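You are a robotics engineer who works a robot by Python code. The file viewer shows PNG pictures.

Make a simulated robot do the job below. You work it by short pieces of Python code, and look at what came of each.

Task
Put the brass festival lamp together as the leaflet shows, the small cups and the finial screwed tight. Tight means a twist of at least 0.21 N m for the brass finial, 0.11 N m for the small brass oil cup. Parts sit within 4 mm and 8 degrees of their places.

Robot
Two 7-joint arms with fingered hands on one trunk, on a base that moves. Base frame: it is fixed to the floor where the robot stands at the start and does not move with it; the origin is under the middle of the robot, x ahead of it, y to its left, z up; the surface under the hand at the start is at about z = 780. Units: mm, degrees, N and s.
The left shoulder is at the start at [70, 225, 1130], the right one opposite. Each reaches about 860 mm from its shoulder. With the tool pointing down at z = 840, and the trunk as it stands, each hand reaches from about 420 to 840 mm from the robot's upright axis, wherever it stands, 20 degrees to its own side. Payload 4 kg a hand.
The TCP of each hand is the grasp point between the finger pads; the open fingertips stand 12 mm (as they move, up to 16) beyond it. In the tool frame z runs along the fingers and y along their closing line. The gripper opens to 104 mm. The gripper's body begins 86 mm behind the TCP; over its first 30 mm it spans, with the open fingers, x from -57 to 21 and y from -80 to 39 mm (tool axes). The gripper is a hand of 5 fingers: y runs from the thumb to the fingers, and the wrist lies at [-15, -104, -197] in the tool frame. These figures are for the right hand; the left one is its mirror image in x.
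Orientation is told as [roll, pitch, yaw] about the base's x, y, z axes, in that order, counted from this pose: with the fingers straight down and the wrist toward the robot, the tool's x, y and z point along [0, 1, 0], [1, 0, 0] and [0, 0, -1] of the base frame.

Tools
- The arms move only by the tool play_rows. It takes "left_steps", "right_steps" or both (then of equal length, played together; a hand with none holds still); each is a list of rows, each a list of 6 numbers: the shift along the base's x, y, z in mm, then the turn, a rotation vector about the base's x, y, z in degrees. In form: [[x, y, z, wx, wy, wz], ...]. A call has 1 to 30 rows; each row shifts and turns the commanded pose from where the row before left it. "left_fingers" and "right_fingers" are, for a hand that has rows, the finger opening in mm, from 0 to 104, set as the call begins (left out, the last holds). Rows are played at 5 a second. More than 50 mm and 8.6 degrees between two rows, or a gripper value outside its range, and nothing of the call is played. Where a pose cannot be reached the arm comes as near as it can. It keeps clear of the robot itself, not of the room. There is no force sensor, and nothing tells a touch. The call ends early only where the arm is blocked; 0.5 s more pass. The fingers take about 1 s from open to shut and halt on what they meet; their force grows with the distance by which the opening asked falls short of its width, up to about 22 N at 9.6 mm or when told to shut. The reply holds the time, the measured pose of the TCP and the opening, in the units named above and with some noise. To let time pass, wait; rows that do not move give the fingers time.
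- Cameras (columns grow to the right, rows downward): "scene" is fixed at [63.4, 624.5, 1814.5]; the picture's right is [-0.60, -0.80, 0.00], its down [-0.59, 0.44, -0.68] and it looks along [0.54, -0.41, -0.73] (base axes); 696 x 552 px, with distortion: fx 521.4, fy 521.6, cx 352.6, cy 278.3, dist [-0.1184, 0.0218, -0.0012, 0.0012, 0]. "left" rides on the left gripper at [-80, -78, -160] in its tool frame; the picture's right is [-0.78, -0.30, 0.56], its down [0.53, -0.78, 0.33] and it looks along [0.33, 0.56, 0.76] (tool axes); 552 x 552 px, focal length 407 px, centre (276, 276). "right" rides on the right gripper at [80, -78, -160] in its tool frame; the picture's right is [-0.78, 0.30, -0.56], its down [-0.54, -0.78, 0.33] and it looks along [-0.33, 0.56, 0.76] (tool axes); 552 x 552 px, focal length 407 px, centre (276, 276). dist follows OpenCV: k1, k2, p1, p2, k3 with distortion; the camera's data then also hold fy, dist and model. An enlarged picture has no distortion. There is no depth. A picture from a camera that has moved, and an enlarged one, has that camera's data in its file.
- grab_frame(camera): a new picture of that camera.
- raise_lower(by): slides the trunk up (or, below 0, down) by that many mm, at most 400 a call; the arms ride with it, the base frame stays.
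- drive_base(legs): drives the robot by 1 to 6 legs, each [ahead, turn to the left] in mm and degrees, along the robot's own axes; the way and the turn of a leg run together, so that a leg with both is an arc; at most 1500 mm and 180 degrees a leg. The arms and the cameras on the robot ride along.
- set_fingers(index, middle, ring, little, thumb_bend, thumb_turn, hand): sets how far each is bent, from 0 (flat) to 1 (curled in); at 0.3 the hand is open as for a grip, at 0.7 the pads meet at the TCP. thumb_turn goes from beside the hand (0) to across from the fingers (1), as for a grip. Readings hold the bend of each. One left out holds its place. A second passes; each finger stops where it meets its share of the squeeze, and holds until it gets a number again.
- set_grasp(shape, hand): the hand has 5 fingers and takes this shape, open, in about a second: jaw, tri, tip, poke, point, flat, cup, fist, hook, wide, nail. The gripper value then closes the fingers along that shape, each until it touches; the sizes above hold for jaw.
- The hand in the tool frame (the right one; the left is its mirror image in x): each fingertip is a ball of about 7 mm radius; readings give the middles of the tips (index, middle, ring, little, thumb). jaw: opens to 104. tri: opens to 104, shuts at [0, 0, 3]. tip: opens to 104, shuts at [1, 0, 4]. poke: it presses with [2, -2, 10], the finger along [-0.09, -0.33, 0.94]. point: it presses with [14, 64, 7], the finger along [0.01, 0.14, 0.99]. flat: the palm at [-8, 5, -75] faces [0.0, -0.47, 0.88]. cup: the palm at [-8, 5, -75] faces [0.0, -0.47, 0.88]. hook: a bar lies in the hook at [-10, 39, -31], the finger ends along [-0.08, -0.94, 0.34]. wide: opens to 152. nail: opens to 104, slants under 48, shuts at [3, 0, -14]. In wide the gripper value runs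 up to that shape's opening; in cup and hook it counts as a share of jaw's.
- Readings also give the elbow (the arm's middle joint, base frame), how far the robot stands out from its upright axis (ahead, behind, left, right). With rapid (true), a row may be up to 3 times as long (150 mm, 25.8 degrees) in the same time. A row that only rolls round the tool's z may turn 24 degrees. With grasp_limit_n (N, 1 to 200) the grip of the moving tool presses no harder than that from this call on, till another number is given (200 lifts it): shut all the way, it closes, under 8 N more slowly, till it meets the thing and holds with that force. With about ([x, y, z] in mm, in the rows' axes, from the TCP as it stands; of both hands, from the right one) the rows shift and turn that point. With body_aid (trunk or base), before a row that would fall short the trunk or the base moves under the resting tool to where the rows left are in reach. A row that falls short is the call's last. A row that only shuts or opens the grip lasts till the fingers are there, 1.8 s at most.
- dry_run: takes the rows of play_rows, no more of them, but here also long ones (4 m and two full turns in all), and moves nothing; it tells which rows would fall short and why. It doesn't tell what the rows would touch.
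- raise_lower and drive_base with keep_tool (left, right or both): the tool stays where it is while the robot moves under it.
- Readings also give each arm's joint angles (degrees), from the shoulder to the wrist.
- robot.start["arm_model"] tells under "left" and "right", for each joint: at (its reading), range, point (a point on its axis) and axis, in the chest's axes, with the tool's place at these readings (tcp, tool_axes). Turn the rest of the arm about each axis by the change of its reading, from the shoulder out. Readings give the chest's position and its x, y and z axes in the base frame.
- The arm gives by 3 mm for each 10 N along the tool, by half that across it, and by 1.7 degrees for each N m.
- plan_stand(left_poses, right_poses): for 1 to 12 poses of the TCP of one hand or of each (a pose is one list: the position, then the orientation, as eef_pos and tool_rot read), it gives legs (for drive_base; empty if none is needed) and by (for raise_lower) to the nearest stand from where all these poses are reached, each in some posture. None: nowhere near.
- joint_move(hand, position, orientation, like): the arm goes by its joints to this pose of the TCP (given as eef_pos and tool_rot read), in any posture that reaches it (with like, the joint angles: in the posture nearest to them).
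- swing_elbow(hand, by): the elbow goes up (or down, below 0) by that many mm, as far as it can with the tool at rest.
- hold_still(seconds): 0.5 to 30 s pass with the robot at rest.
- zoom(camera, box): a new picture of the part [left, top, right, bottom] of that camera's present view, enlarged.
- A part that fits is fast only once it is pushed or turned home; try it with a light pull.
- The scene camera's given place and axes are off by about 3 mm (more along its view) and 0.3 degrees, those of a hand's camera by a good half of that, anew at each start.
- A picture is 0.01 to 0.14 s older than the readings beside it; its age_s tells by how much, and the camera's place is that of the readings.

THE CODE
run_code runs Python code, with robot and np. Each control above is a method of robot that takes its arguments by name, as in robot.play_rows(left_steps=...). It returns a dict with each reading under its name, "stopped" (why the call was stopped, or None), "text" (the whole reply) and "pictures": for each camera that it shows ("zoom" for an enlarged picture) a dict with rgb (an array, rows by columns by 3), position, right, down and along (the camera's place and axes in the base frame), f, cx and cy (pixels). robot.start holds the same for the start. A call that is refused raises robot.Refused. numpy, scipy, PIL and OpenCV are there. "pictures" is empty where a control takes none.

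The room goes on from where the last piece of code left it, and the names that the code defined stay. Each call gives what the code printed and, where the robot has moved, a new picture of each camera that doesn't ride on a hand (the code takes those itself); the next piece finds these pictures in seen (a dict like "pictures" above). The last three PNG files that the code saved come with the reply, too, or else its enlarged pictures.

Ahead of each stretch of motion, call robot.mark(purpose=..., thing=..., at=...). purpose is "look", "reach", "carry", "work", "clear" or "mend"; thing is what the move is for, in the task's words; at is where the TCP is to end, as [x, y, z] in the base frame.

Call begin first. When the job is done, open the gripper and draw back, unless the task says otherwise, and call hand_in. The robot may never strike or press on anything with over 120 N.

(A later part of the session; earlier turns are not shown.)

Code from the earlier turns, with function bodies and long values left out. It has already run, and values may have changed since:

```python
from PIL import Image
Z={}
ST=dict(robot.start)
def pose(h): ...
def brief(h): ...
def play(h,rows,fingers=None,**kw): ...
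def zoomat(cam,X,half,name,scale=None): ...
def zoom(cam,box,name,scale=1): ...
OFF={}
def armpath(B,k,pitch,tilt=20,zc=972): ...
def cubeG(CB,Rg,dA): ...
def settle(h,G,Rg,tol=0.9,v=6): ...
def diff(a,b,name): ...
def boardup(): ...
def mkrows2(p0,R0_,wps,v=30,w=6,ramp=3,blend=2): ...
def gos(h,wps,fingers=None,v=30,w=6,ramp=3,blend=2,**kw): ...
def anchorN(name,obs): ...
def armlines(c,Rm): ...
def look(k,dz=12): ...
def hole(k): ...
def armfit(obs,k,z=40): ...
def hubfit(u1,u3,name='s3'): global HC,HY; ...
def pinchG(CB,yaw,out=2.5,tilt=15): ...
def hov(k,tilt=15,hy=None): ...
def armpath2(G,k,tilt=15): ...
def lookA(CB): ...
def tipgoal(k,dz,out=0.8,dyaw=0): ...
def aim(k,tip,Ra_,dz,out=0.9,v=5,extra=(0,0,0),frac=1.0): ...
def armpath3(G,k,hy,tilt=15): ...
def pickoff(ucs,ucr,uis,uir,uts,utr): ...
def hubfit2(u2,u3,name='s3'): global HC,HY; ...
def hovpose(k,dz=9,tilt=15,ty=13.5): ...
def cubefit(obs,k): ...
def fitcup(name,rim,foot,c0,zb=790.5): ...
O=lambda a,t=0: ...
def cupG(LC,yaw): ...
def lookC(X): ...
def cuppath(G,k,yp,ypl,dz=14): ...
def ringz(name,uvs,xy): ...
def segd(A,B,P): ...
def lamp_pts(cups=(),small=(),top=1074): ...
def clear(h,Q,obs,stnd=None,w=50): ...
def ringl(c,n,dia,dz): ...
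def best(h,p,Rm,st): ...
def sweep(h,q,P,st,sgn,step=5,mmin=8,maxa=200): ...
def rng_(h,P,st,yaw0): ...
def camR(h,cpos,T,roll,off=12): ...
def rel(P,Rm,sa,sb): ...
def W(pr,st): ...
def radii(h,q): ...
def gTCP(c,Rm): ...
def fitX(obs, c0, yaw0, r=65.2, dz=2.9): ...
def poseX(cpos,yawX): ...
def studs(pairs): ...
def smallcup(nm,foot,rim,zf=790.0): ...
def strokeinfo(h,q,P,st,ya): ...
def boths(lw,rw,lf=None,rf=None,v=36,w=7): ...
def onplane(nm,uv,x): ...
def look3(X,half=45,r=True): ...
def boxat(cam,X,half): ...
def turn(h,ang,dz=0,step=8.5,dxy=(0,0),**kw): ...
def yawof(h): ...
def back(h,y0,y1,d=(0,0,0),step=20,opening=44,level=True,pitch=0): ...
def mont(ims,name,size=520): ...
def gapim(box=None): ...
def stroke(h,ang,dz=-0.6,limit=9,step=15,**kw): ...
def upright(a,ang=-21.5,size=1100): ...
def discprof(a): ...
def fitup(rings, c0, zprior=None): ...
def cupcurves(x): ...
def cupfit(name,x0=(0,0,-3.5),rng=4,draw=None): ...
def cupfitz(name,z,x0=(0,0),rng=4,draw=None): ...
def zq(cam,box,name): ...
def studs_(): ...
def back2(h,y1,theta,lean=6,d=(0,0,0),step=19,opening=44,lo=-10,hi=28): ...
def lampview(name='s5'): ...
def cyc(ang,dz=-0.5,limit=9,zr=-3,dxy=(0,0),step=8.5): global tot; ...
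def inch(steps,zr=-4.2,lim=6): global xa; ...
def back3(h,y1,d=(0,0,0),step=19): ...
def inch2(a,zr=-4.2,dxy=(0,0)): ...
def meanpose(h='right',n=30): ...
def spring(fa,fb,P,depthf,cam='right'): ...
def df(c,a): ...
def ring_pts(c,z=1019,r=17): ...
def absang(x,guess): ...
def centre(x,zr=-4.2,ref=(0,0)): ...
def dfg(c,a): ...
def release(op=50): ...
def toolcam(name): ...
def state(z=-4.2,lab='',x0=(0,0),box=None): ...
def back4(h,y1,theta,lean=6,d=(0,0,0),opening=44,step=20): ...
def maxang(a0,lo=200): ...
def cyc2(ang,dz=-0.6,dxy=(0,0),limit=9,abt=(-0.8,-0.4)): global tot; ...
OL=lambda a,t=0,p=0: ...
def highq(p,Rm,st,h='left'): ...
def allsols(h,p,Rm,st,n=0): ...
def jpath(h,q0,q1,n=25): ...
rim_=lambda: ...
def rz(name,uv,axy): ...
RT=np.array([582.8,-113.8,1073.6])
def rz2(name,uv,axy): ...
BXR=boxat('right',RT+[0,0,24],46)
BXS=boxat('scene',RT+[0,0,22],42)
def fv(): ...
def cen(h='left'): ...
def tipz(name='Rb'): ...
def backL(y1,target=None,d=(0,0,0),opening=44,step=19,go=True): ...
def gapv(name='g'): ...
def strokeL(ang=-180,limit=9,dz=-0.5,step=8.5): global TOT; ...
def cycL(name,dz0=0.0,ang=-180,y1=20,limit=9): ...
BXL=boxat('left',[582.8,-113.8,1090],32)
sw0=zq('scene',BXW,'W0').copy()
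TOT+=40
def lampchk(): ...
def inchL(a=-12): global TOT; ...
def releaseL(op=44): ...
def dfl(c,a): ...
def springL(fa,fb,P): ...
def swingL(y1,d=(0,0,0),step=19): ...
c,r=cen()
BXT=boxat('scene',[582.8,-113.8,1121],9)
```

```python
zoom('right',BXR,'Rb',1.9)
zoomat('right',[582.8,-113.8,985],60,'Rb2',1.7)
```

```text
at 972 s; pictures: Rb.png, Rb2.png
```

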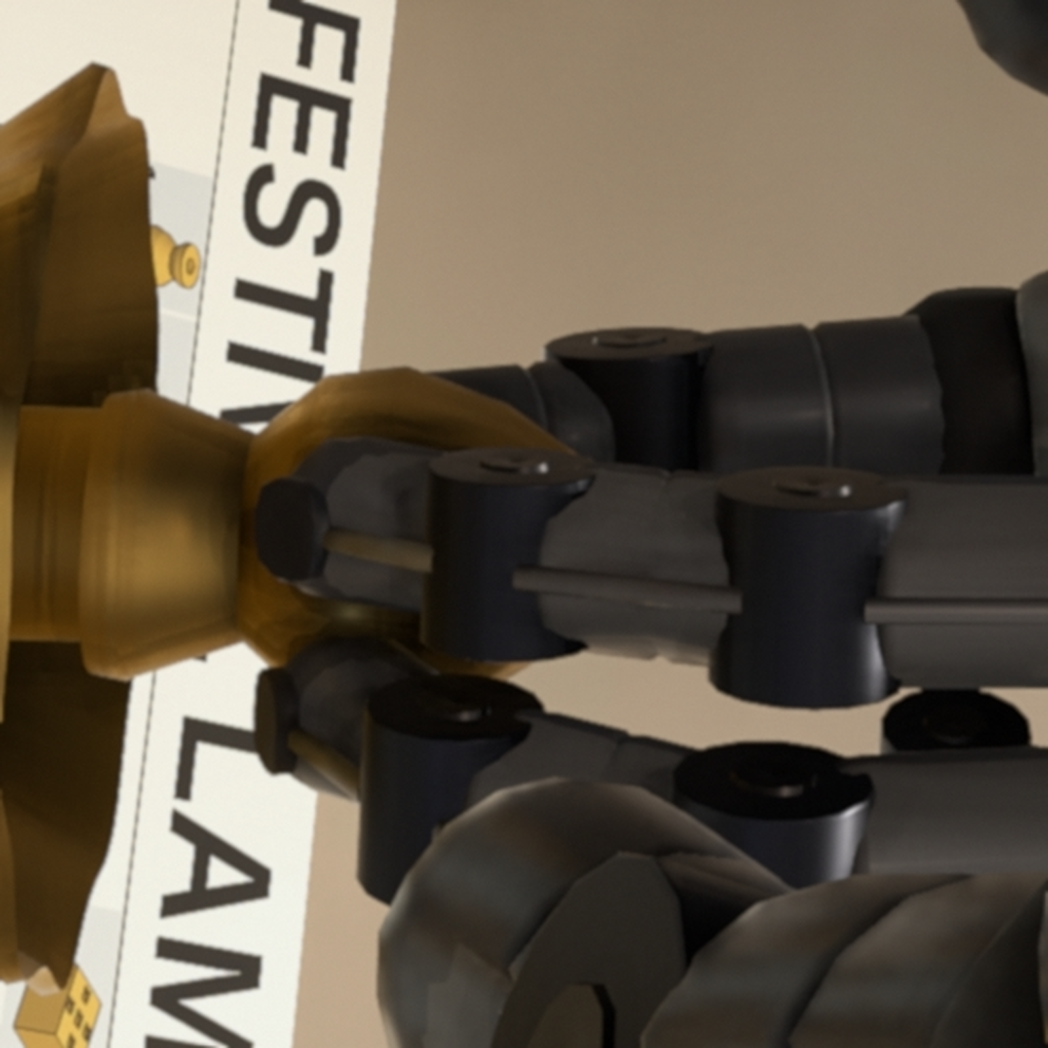

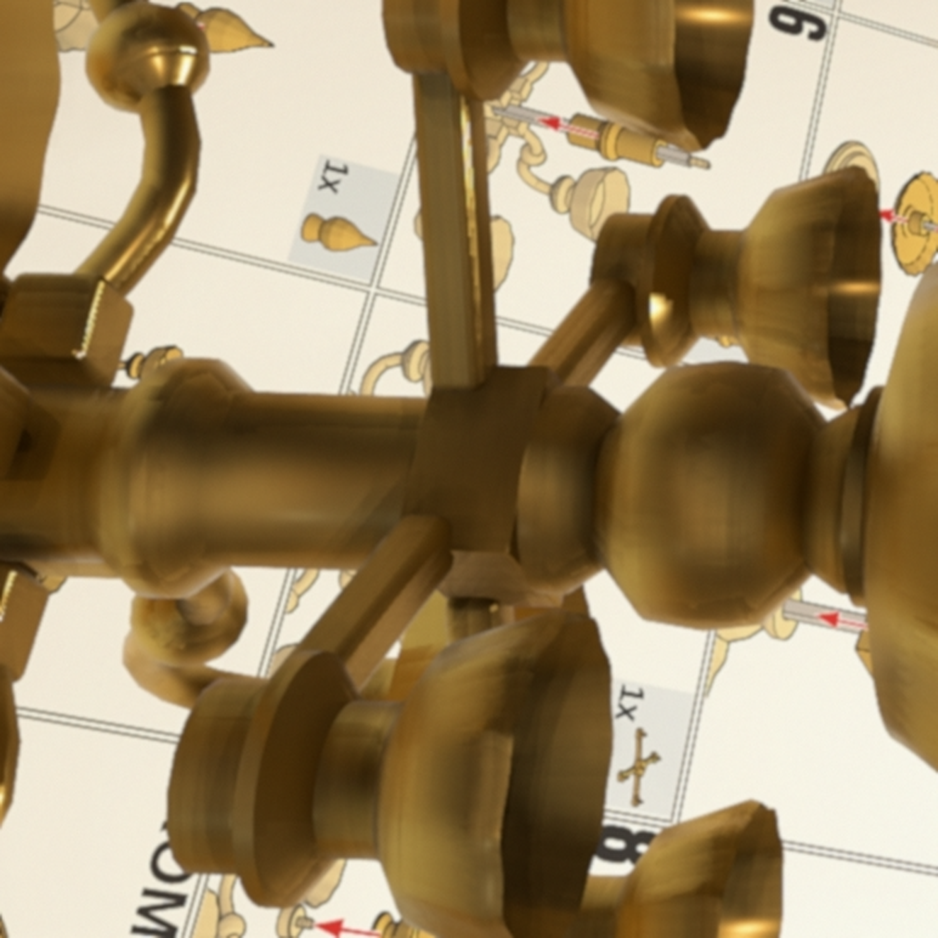

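```python
inchL(-15)
```

```text
left t 973.6 [582.5, -115.0, 1087.8] [-0.4, 0.2, -147.8] w 20.4 q [99.6, 17.2, -79.9, 62.2, 127.0, -92.0, -65.5] el [591.1, 215.3, 1200.9]
1518 (array([ 1.7 , -0.18]), np.float64(19.001805439535513)) [[-7.4, 16.5, 3.8], [8.9, 17.4, 4.2], [25.5, -5.0, -65.0], [36.5, -6.0, -71.3], [-0.1, -19.1, 1.7]]
cups px [(0, 0.5, 1.0, 0.7), (1, 0.4, -0.9, 0.87), (2, -1.3, -1.0, 0.46), (3, -1.1, 1.6, 0.55)] px/mm 1.57
at 974 s; pictures: scene, m.png, w.png
```

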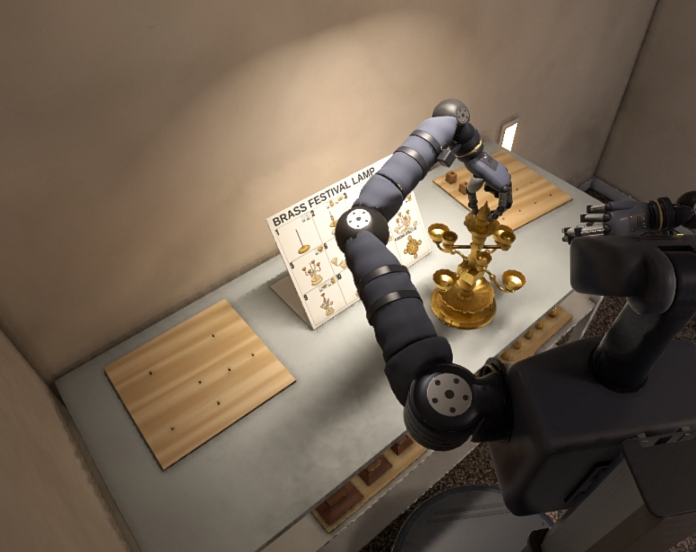

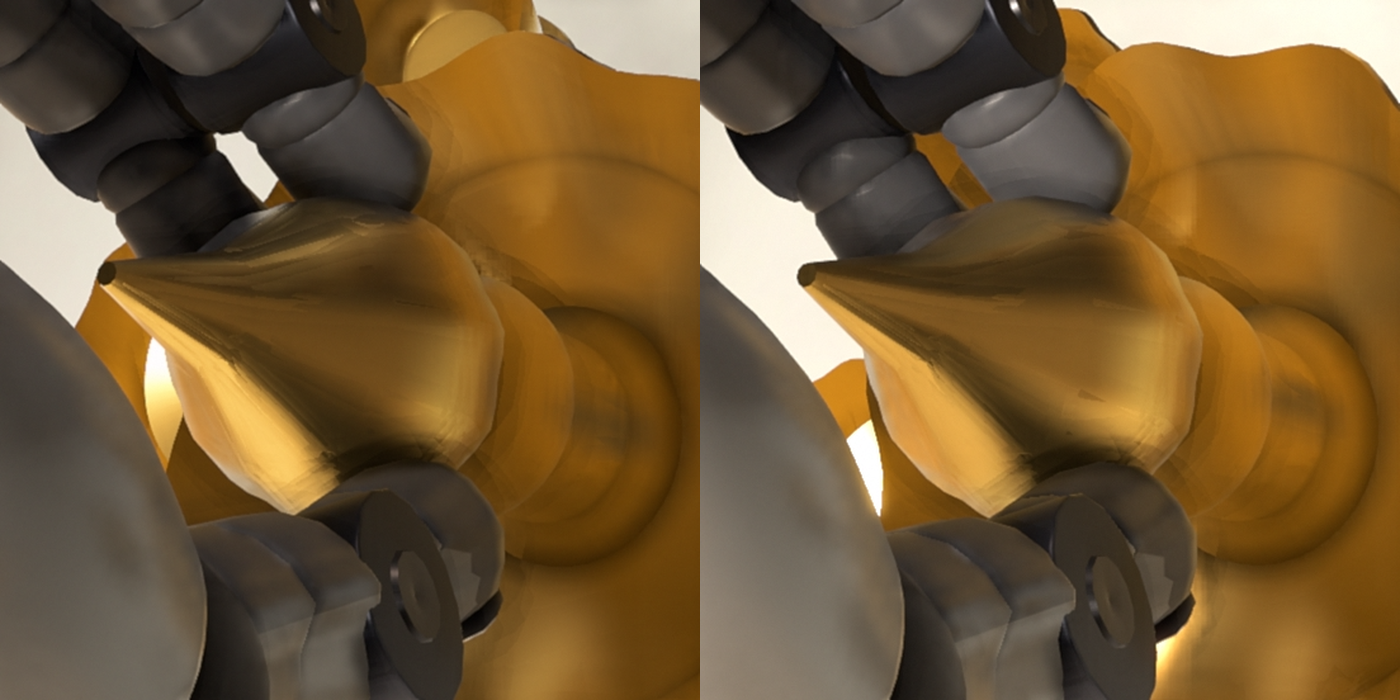

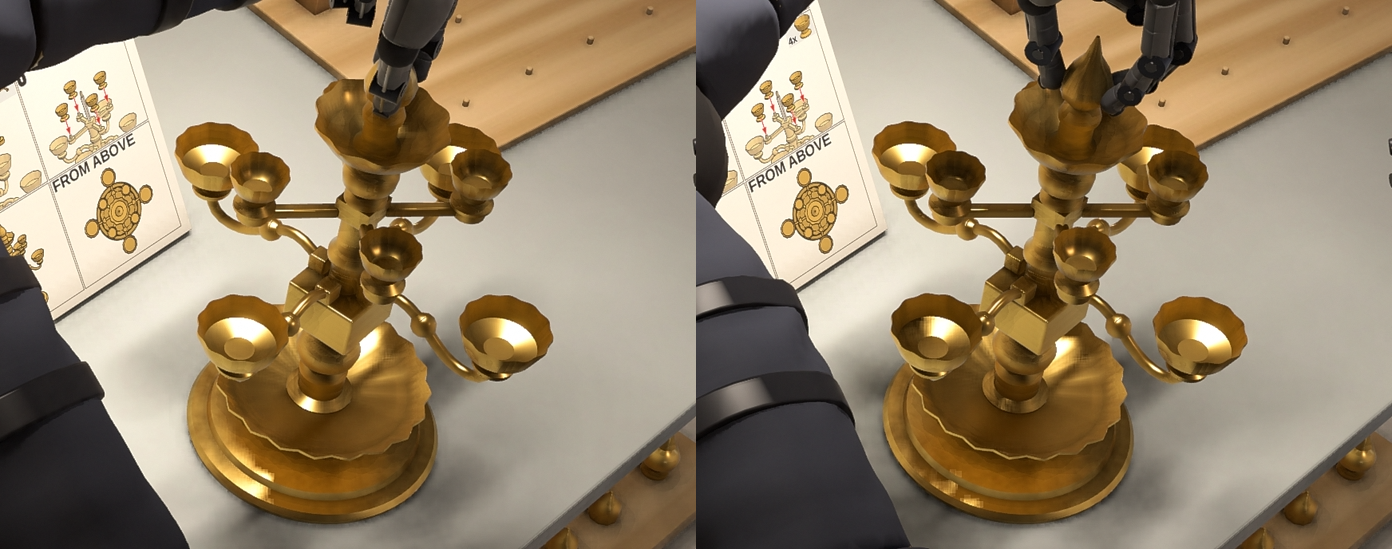

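```python
inchL(-15); releaseL(); gapv('g2')
```

```text
left t 974.9 [582.7, -115.3, 1087.9] [-0.2, 0.0, -162.9] w 20.4 q [100.1, 11.4, -80.5, 52.5, 129.1, -102.2, -80.8] el [580.8, 183.4, 1203.2]
1533 (array([-0.1 ,  0.36]), np.float64(19.27167032534842)) [[-9.1, 17.4, 3.7], [8.9, 17.4, 4.2], [25.5, -5.0, -65.0], [36.5, -6.0, -71.3], [0.6, -18.9, 3.0]]
cups px [(0, 0.7, 1.1, 0.7), (1, 0.5, -1.1, 0.87), (2, -1.3, -1.0, 0.39), (3, -1.2, 1.7, 0.46)] px/mm 1.57
left t 977.2 [583.4, -115.2, 1087.9] [-0.3, 0.1, -163.2] w 44.2 q [100.1, 11.2, -80.5, 52.2, 128.9, -102.5, -81.2] el [580.3, 180.1, 1207.2]
yaw spring -0.3
329 shift [0.64 0.27 0.08] turn [ 0.04 -0.08 -0.33] sd [0.13 0.26 0.24 0.01 0.01 0.  ] res 0.069
at 977 s; pictures: scene, w.png, fa.png, g2.png
```

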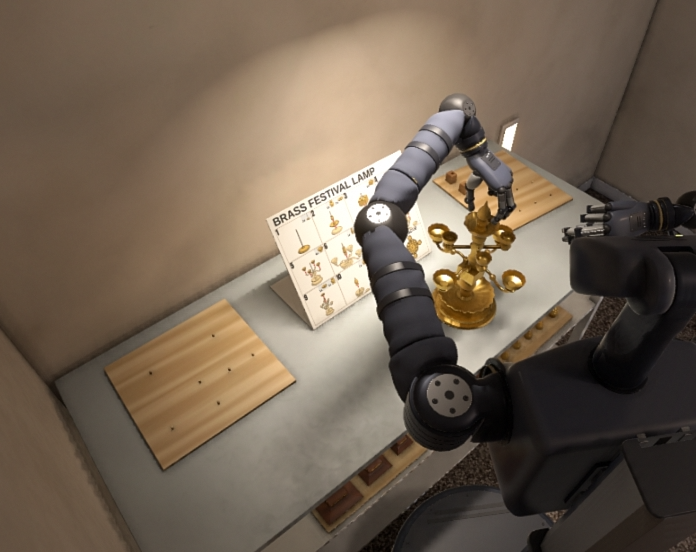

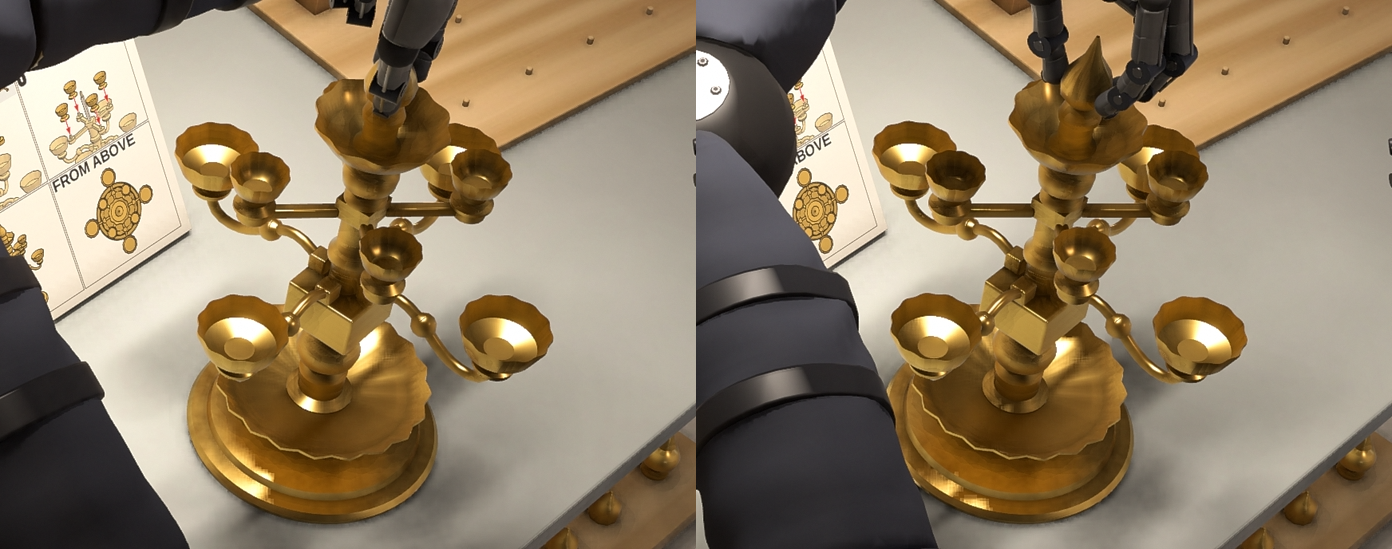

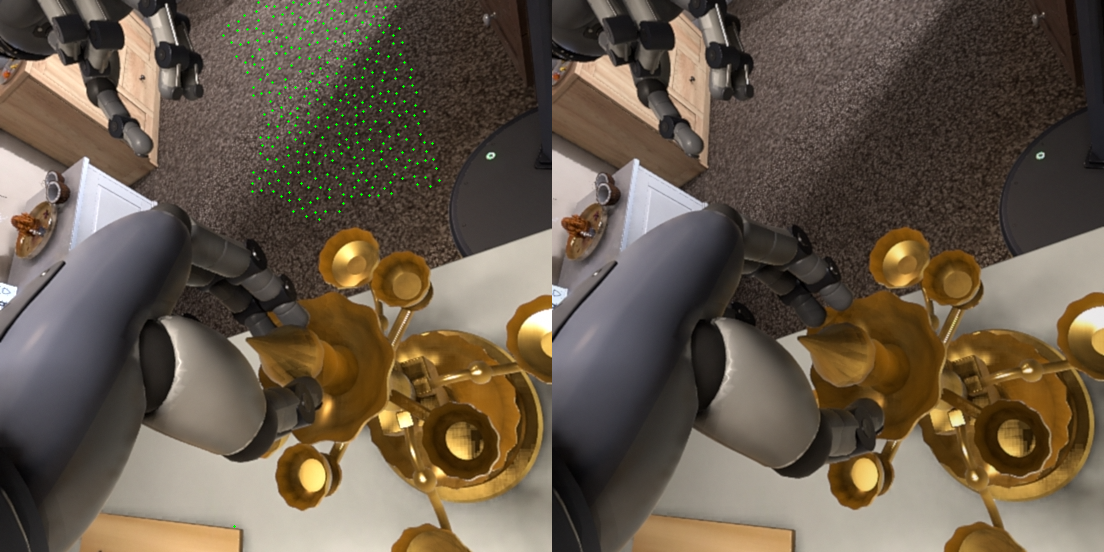

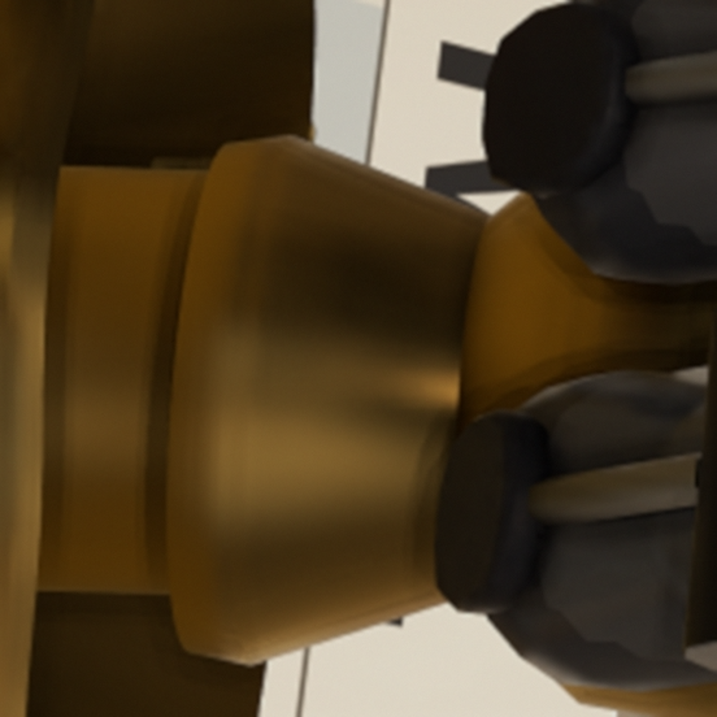

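```python
Image.open('m.png').save('m2.png'); zoom('left',BXL,'Lc',1.27)
```

```text
at 977 s; pictures: m2.png, Lc.png
```

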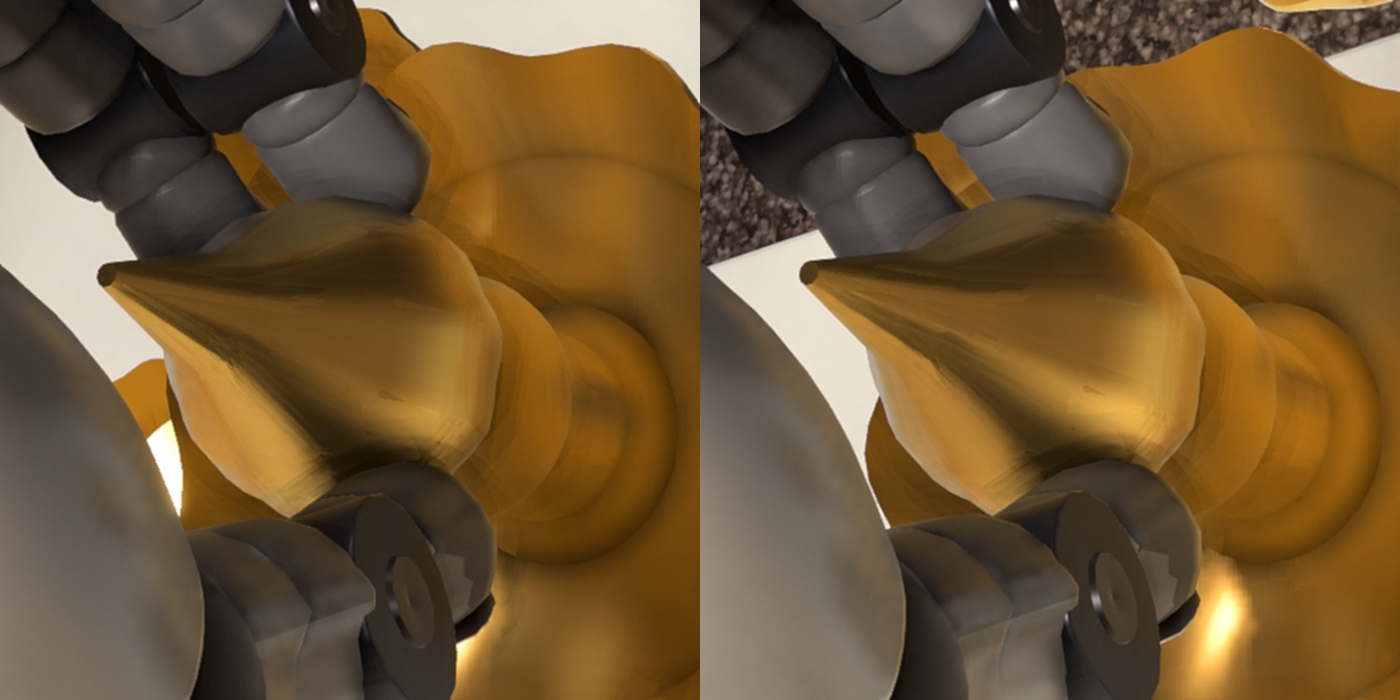

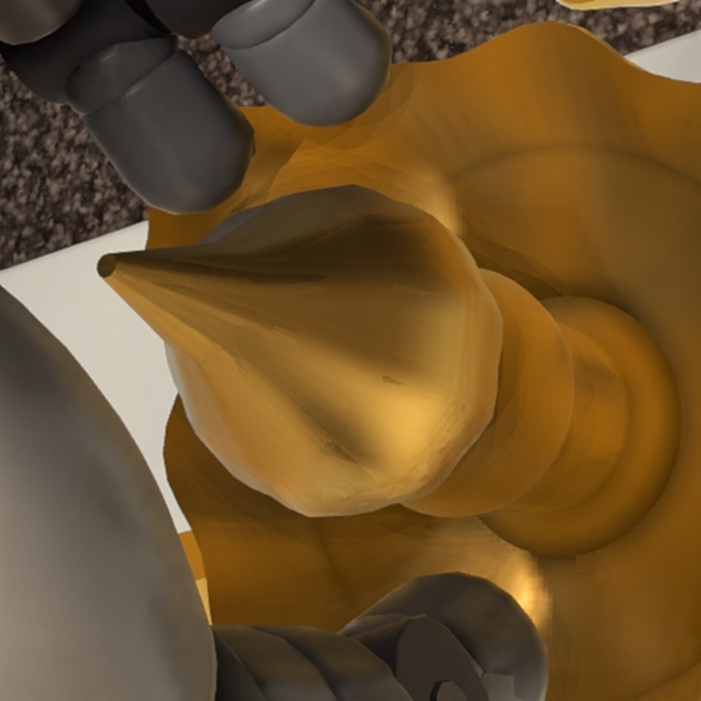

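```python
swingL(-118,d=(0,0,0.4))
play('left',[[0]*6]*3,fingers=0,grasp_limit_n=20); c,r=cen(); print(ST['left_width'],c,r,ST['left_fingertips'],ST['left_eef_pos'],ST['left_tool_rot'])
inchL(-12)
```

```text
left t 978.4 [584.3, -114.7, 1088.6] [0.0, 0.3, -117.7] w 44.2 q [103.6, 27.2, -85.9, 80.3, 120.2, -71.0, -33.7] el [603.1, 268.3, 1217.1]
20.5 [-0.97  0.21] 19.15271719597321 [[-9.0, 17.6, 3.8], [9.1, 16.5, 3.3], [25.4, -7.4, -58.9], [35.7, -6.9, -66.6], [0.3, -18.9, 3.5]] [583.5, -113.1, 1088.1] [0.0, 0.3, -117.9]
left t 981.3 [585.9, -116.4, 1087.9] [0.0, 0.3, -129.9] w 19.9 q [101.2, 23.7, -82.7, 73.3, 123.7, -78.9, -47.4] el [599.8, 248.5, 1205.3]
1545 (array([-3.17,  0.16]), np.float64(19.089664361974286)) [[-8.8, 18.4, 4.2], [9.2, 14.7, 4.1], [25.8, -4.4, -64.7], [36.9, -6.2, -70.2], [-2.1, -18.9, 3.7]]
cups px [(0, 0.7, 1.2, 0.66), (1, 0.5, -1.3, 0.79), (2, -1.5, -0.5, 0.22), (3, -1.4, 1.7, 0.34)] px/mm 1.57
at 981 s; pictures: scene, m.png, w.png
```

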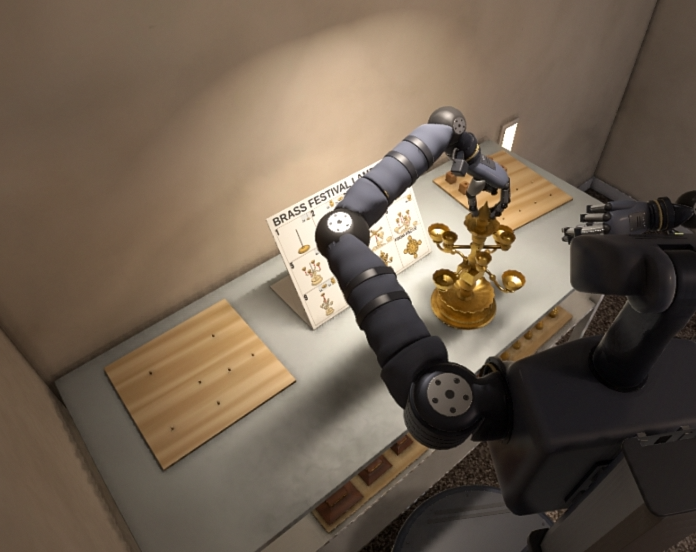

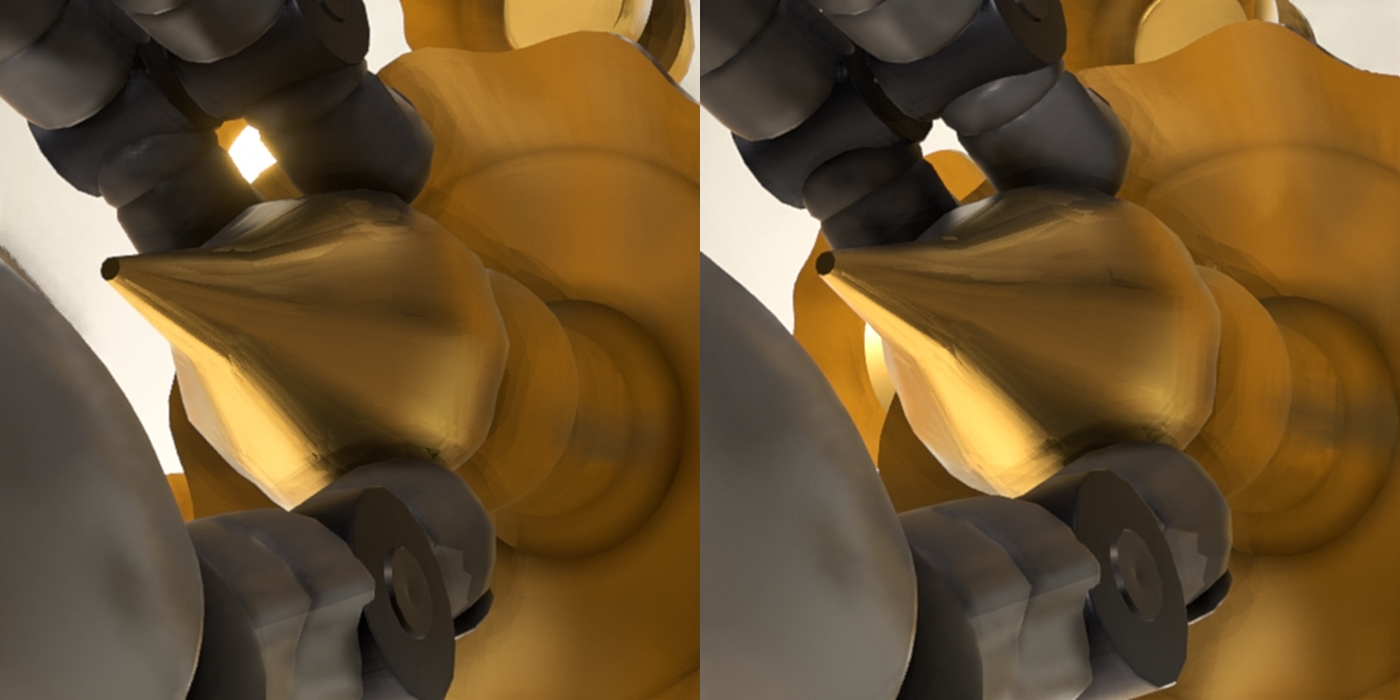

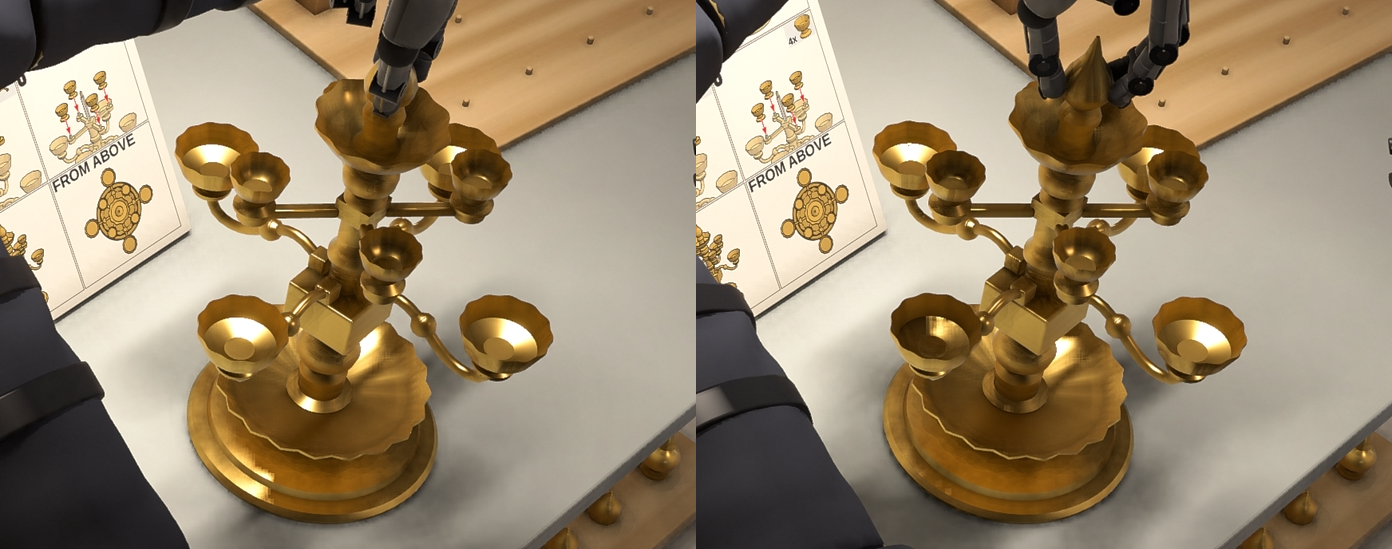

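```python
P,Rm=pose('left'); dx=Rm[:2,0]*1.4
l0=zq('left',BXL,'La').copy()
turn('left',-6,step=3,dxy=dx); TOT+=6
l1=zq('left',BXL,'Lb').copy(); print(TOT,cen(),ST['left_fingertips']); w=lampchk()
mont([l0,l1],'m',700); Image.fromarray(np.hstack([sw0,w])).save('w.png')
```

```text
left t 982.3 [584.9, -115.4, 1087.9] [-0.1, 0.2, -135.6] w 19.4 q [100.4, 21.7, -81.5, 69.9, 124.8, -83.0, -53.4] el [597.2, 238.0, 1205.2]
1551 (array([-1.23,  0.31]), np.float64(19.613230206767575)) [[-8.8, 18.4, 4.2], [10.8, 15.8, 3.8], [25.8, -4.4, -64.7], [36.9, -6.2, -70.2], [-1.7, -19.3, 3.2]]
cups px [(0, 0.7, 1.1, 0.64), (1, 0.6, -1.5, 0.8), (2, -1.0, -0.6, 0.29), (3, -1.3, 1.6, 0.32)] px/mm 1.57
at 982 s; pictures: scene, m.png, w.png
```

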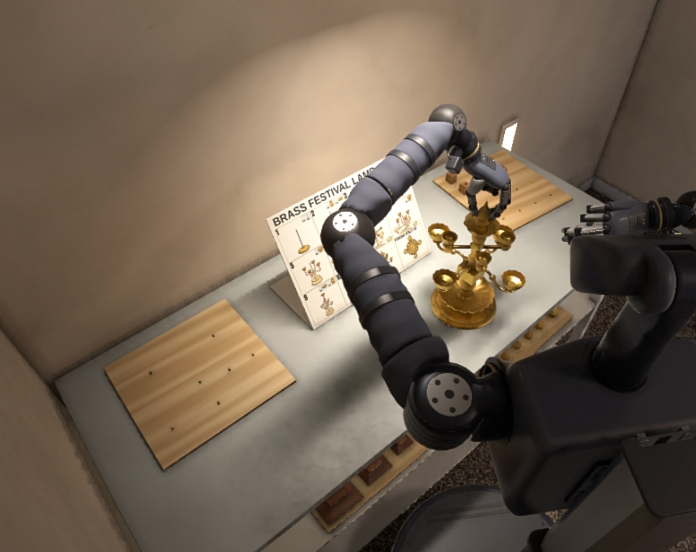

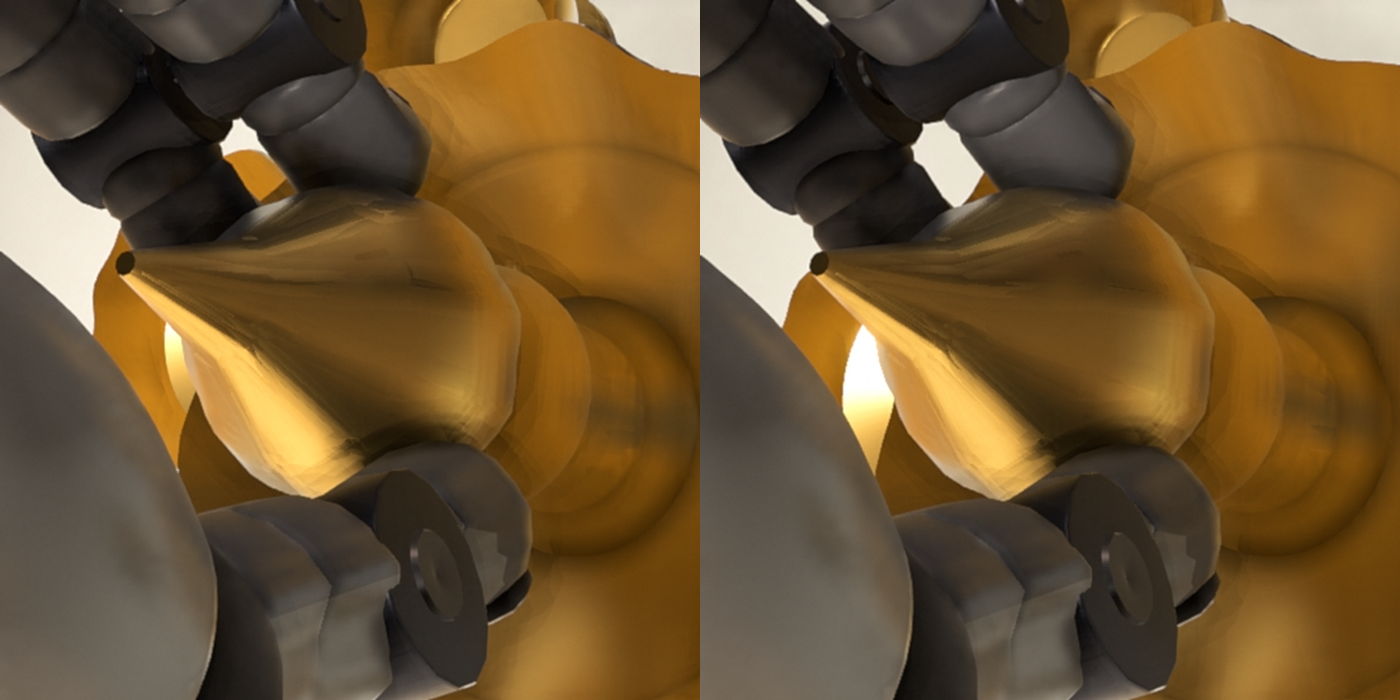

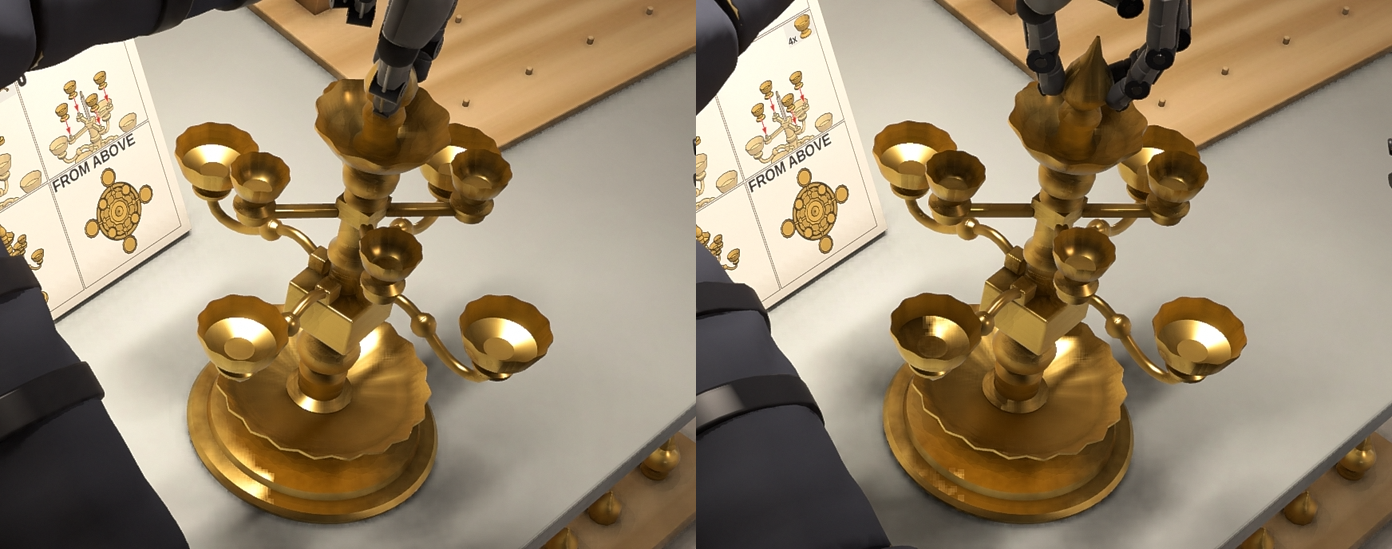

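```python
def inchL2(a,dxm=0):
    global TOT
    P,Rm=pose('left'); dx=Rm[:2,0]*dxm
    l0=zq('left',BXL,'La').copy()
    turn('left',a,step=3,dxy=dx); TOT-=a
    l1=zq('left',BXL,'Lb').copy(); print(TOT,cen(),ST['left_fingertips']); w=lampchk()
    mont([l0,l1],'m',700)
inchL2(-7,0.3)
```

```text
left t 983.6 [584.9, -115.3, 1088.1] [-0.1, 0.0, -142.6] w 18.8 q [100.8, 19.3, -82.1, 65.1, 127.7, -87.5, -61.2] el [594.1, 225.7, 1204.3]
1558 (array([-1.23,  0.31]), np.float64(19.613230206767575)) [[-8.8, 18.4, 4.2], [10.8, 15.8, 3.8], [25.8, -4.4, -64.7], [36.9, -6.2, -70.2], [-1.7, -19.3, 3.2]]
cups px [(0, 0.7, 1.2, 0.54), (1, 8.4, 6.8, 0.01), (2, -1.0, -0.7, 0.26), (3, -0.9, 2.0, 0.25)] px/mm 1.57
at 984 s; pictures: scene, m.png
```

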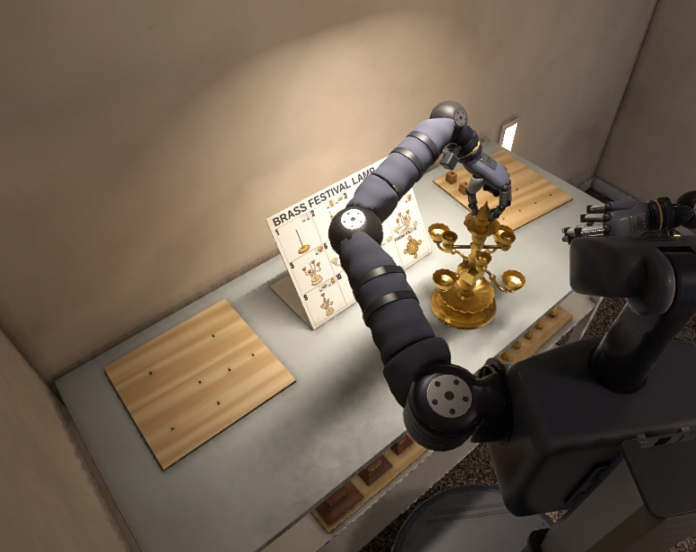

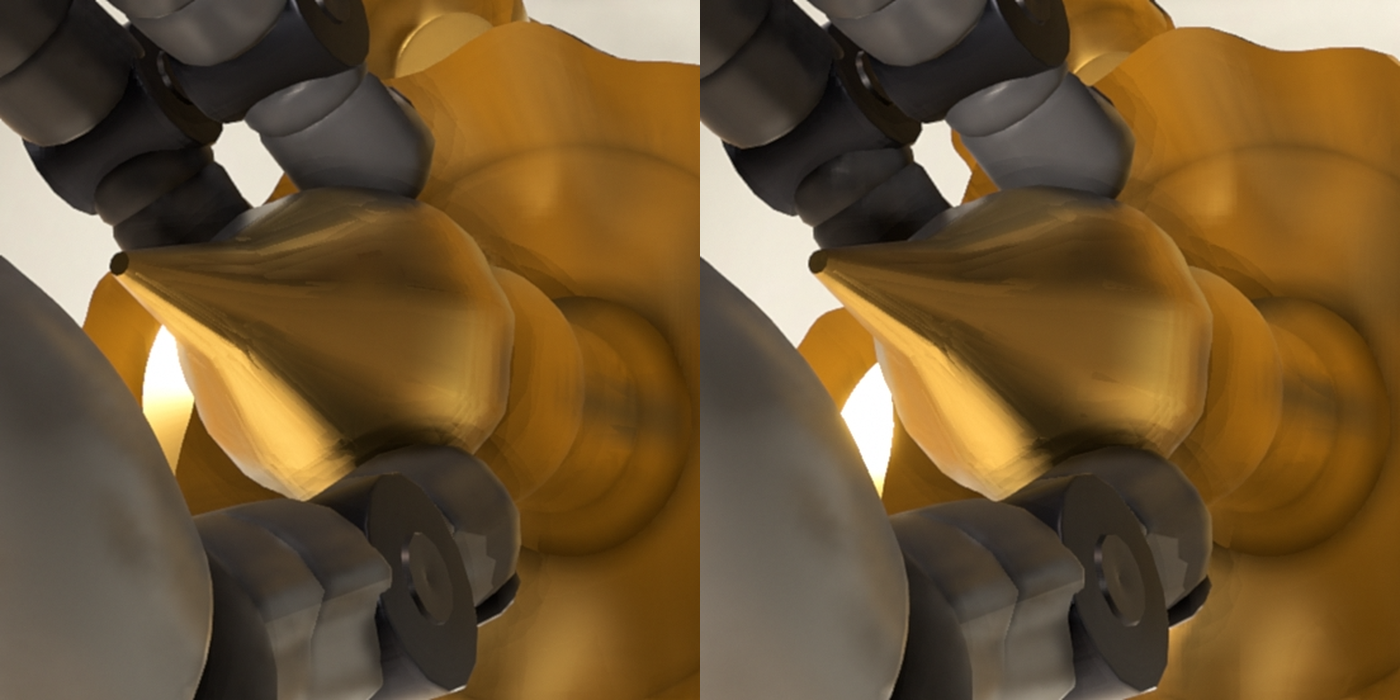

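```python
inchL2(-10,0.0); Image.fromarray(np.hstack([sw0,Z['W1']['rgb']])).save('w.png')
```

```text
left t 984.9 [584.9, -115.3, 1088.2] [0.0, 0.2, -152.6] w 18.8 q [100.1, 15.4, -80.7, 59.0, 128.3, -94.8, -70.9] el [588.8, 203.5, 1202.6]
1568 (array([-1.16,  0.84]), np.float64(19.148552877145615)) [[-8.8, 18.4, 4.2], [10.8, 15.8, 3.8], [25.8, -4.4, -64.7], [36.9, -6.2, -70.2], [-0.7, -18.3, 2.7]]
cups px [(0, 0.7, 1.1, 0.51), (1, 1.5, -1.5, 0.9), (2, -1.1, -0.5, 0.27), (3, -0.8, 2.5, 0.12)] px/mm 1.57
at 985 s; pictures: scene, m.png, w.png
```

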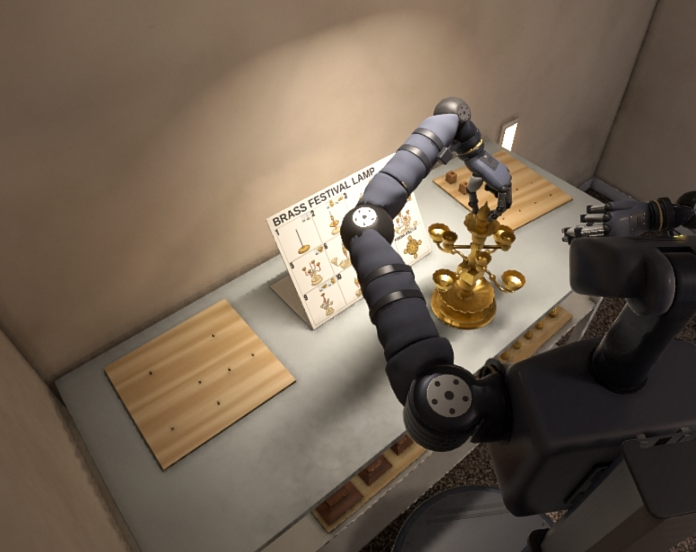

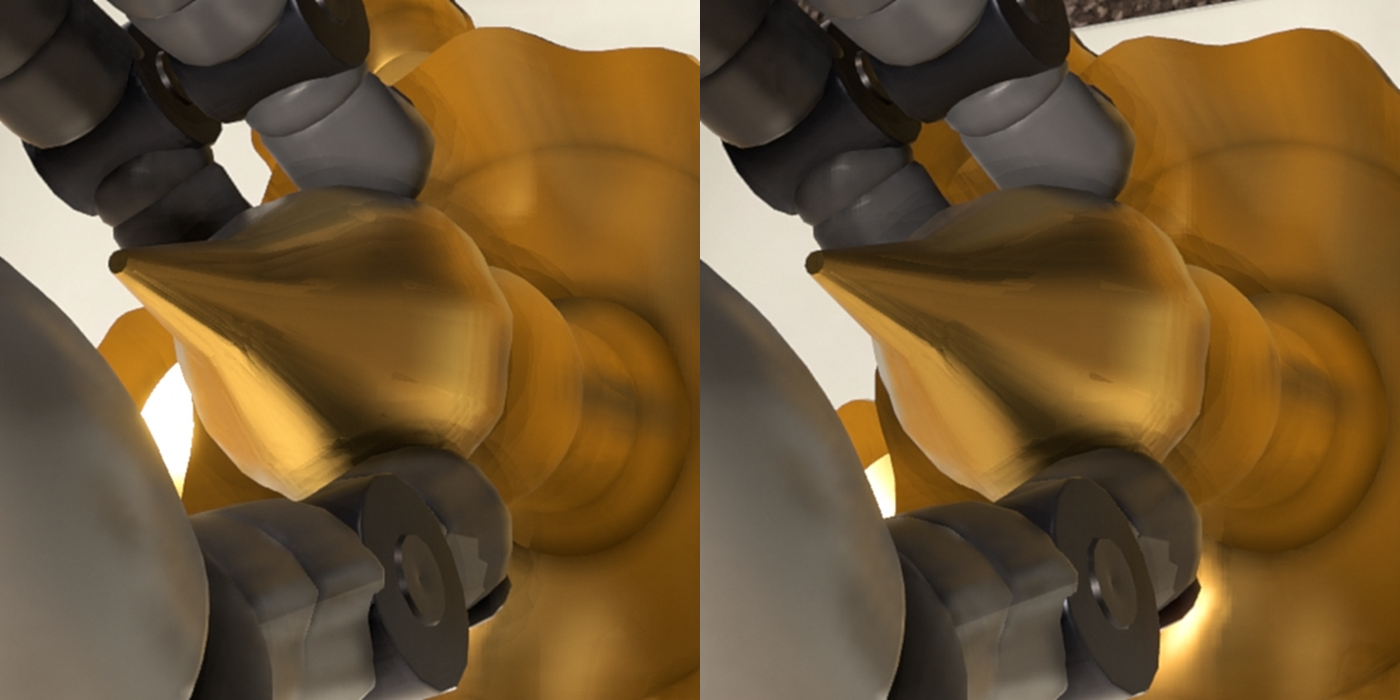

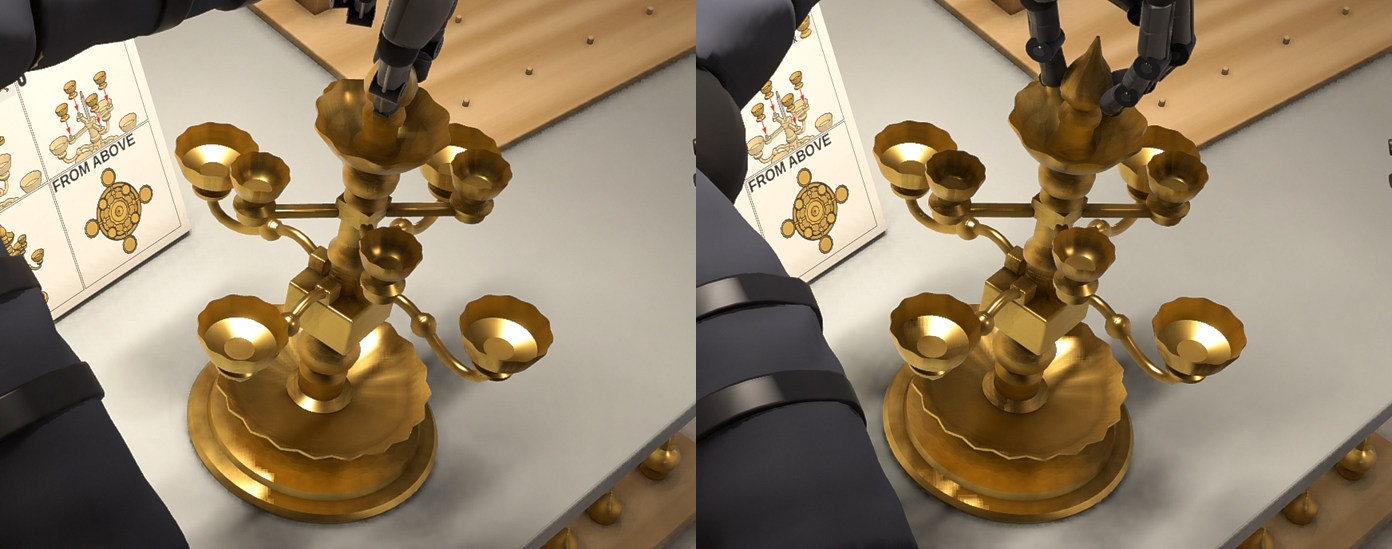

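```python
inchL2(-10,0.0); releaseL(); gapv('g2')
```

```text
left t 986.1 [583.8, -115.7, 1087.4] [-0.2, 0.0, -162.7] w 18.6 q [99.8, 11.0, -79.7, 52.1, 128.2, -102.6, -80.5] el [580.5, 177.6, 1200.1]
1578 (array([-1.72, -0.19]), np.float64(19.01185507132239)) [[-9.4, 17.2, 4.0], [8.4, 15.9, 4.1], [25.8, -4.4, -64.7], [36.9, -6.2, -70.2], [-1.3, -19.2, 2.9]]
cups px [(0, 0.4, 1.3, 0.77), (1, 1.9, -0.3, 0.01), (2, -1.2, 0.3, 0.2), (3, -0.7, 2.6, 0.07)] px/mm 1.57
left t 987.6 [583.9, -116.2, 1088.4] [-0.3, 0.2, -163.0] w 44.0 q [100.0, 10.8, -79.7, 51.6, 128.2, -103.0, -80.9] el [579.4, 179.1, 1203.8]
yaw spring -0.3
315 shift [-0.04 -0.26  0.73] turn [ 0.1  -0.16 -0.47] sd [0.05 0.11 0.12 0.01 0.   0.  ] res 0.034
at 988 s; pictures: scene, m.png, fa.png, g2.png
```

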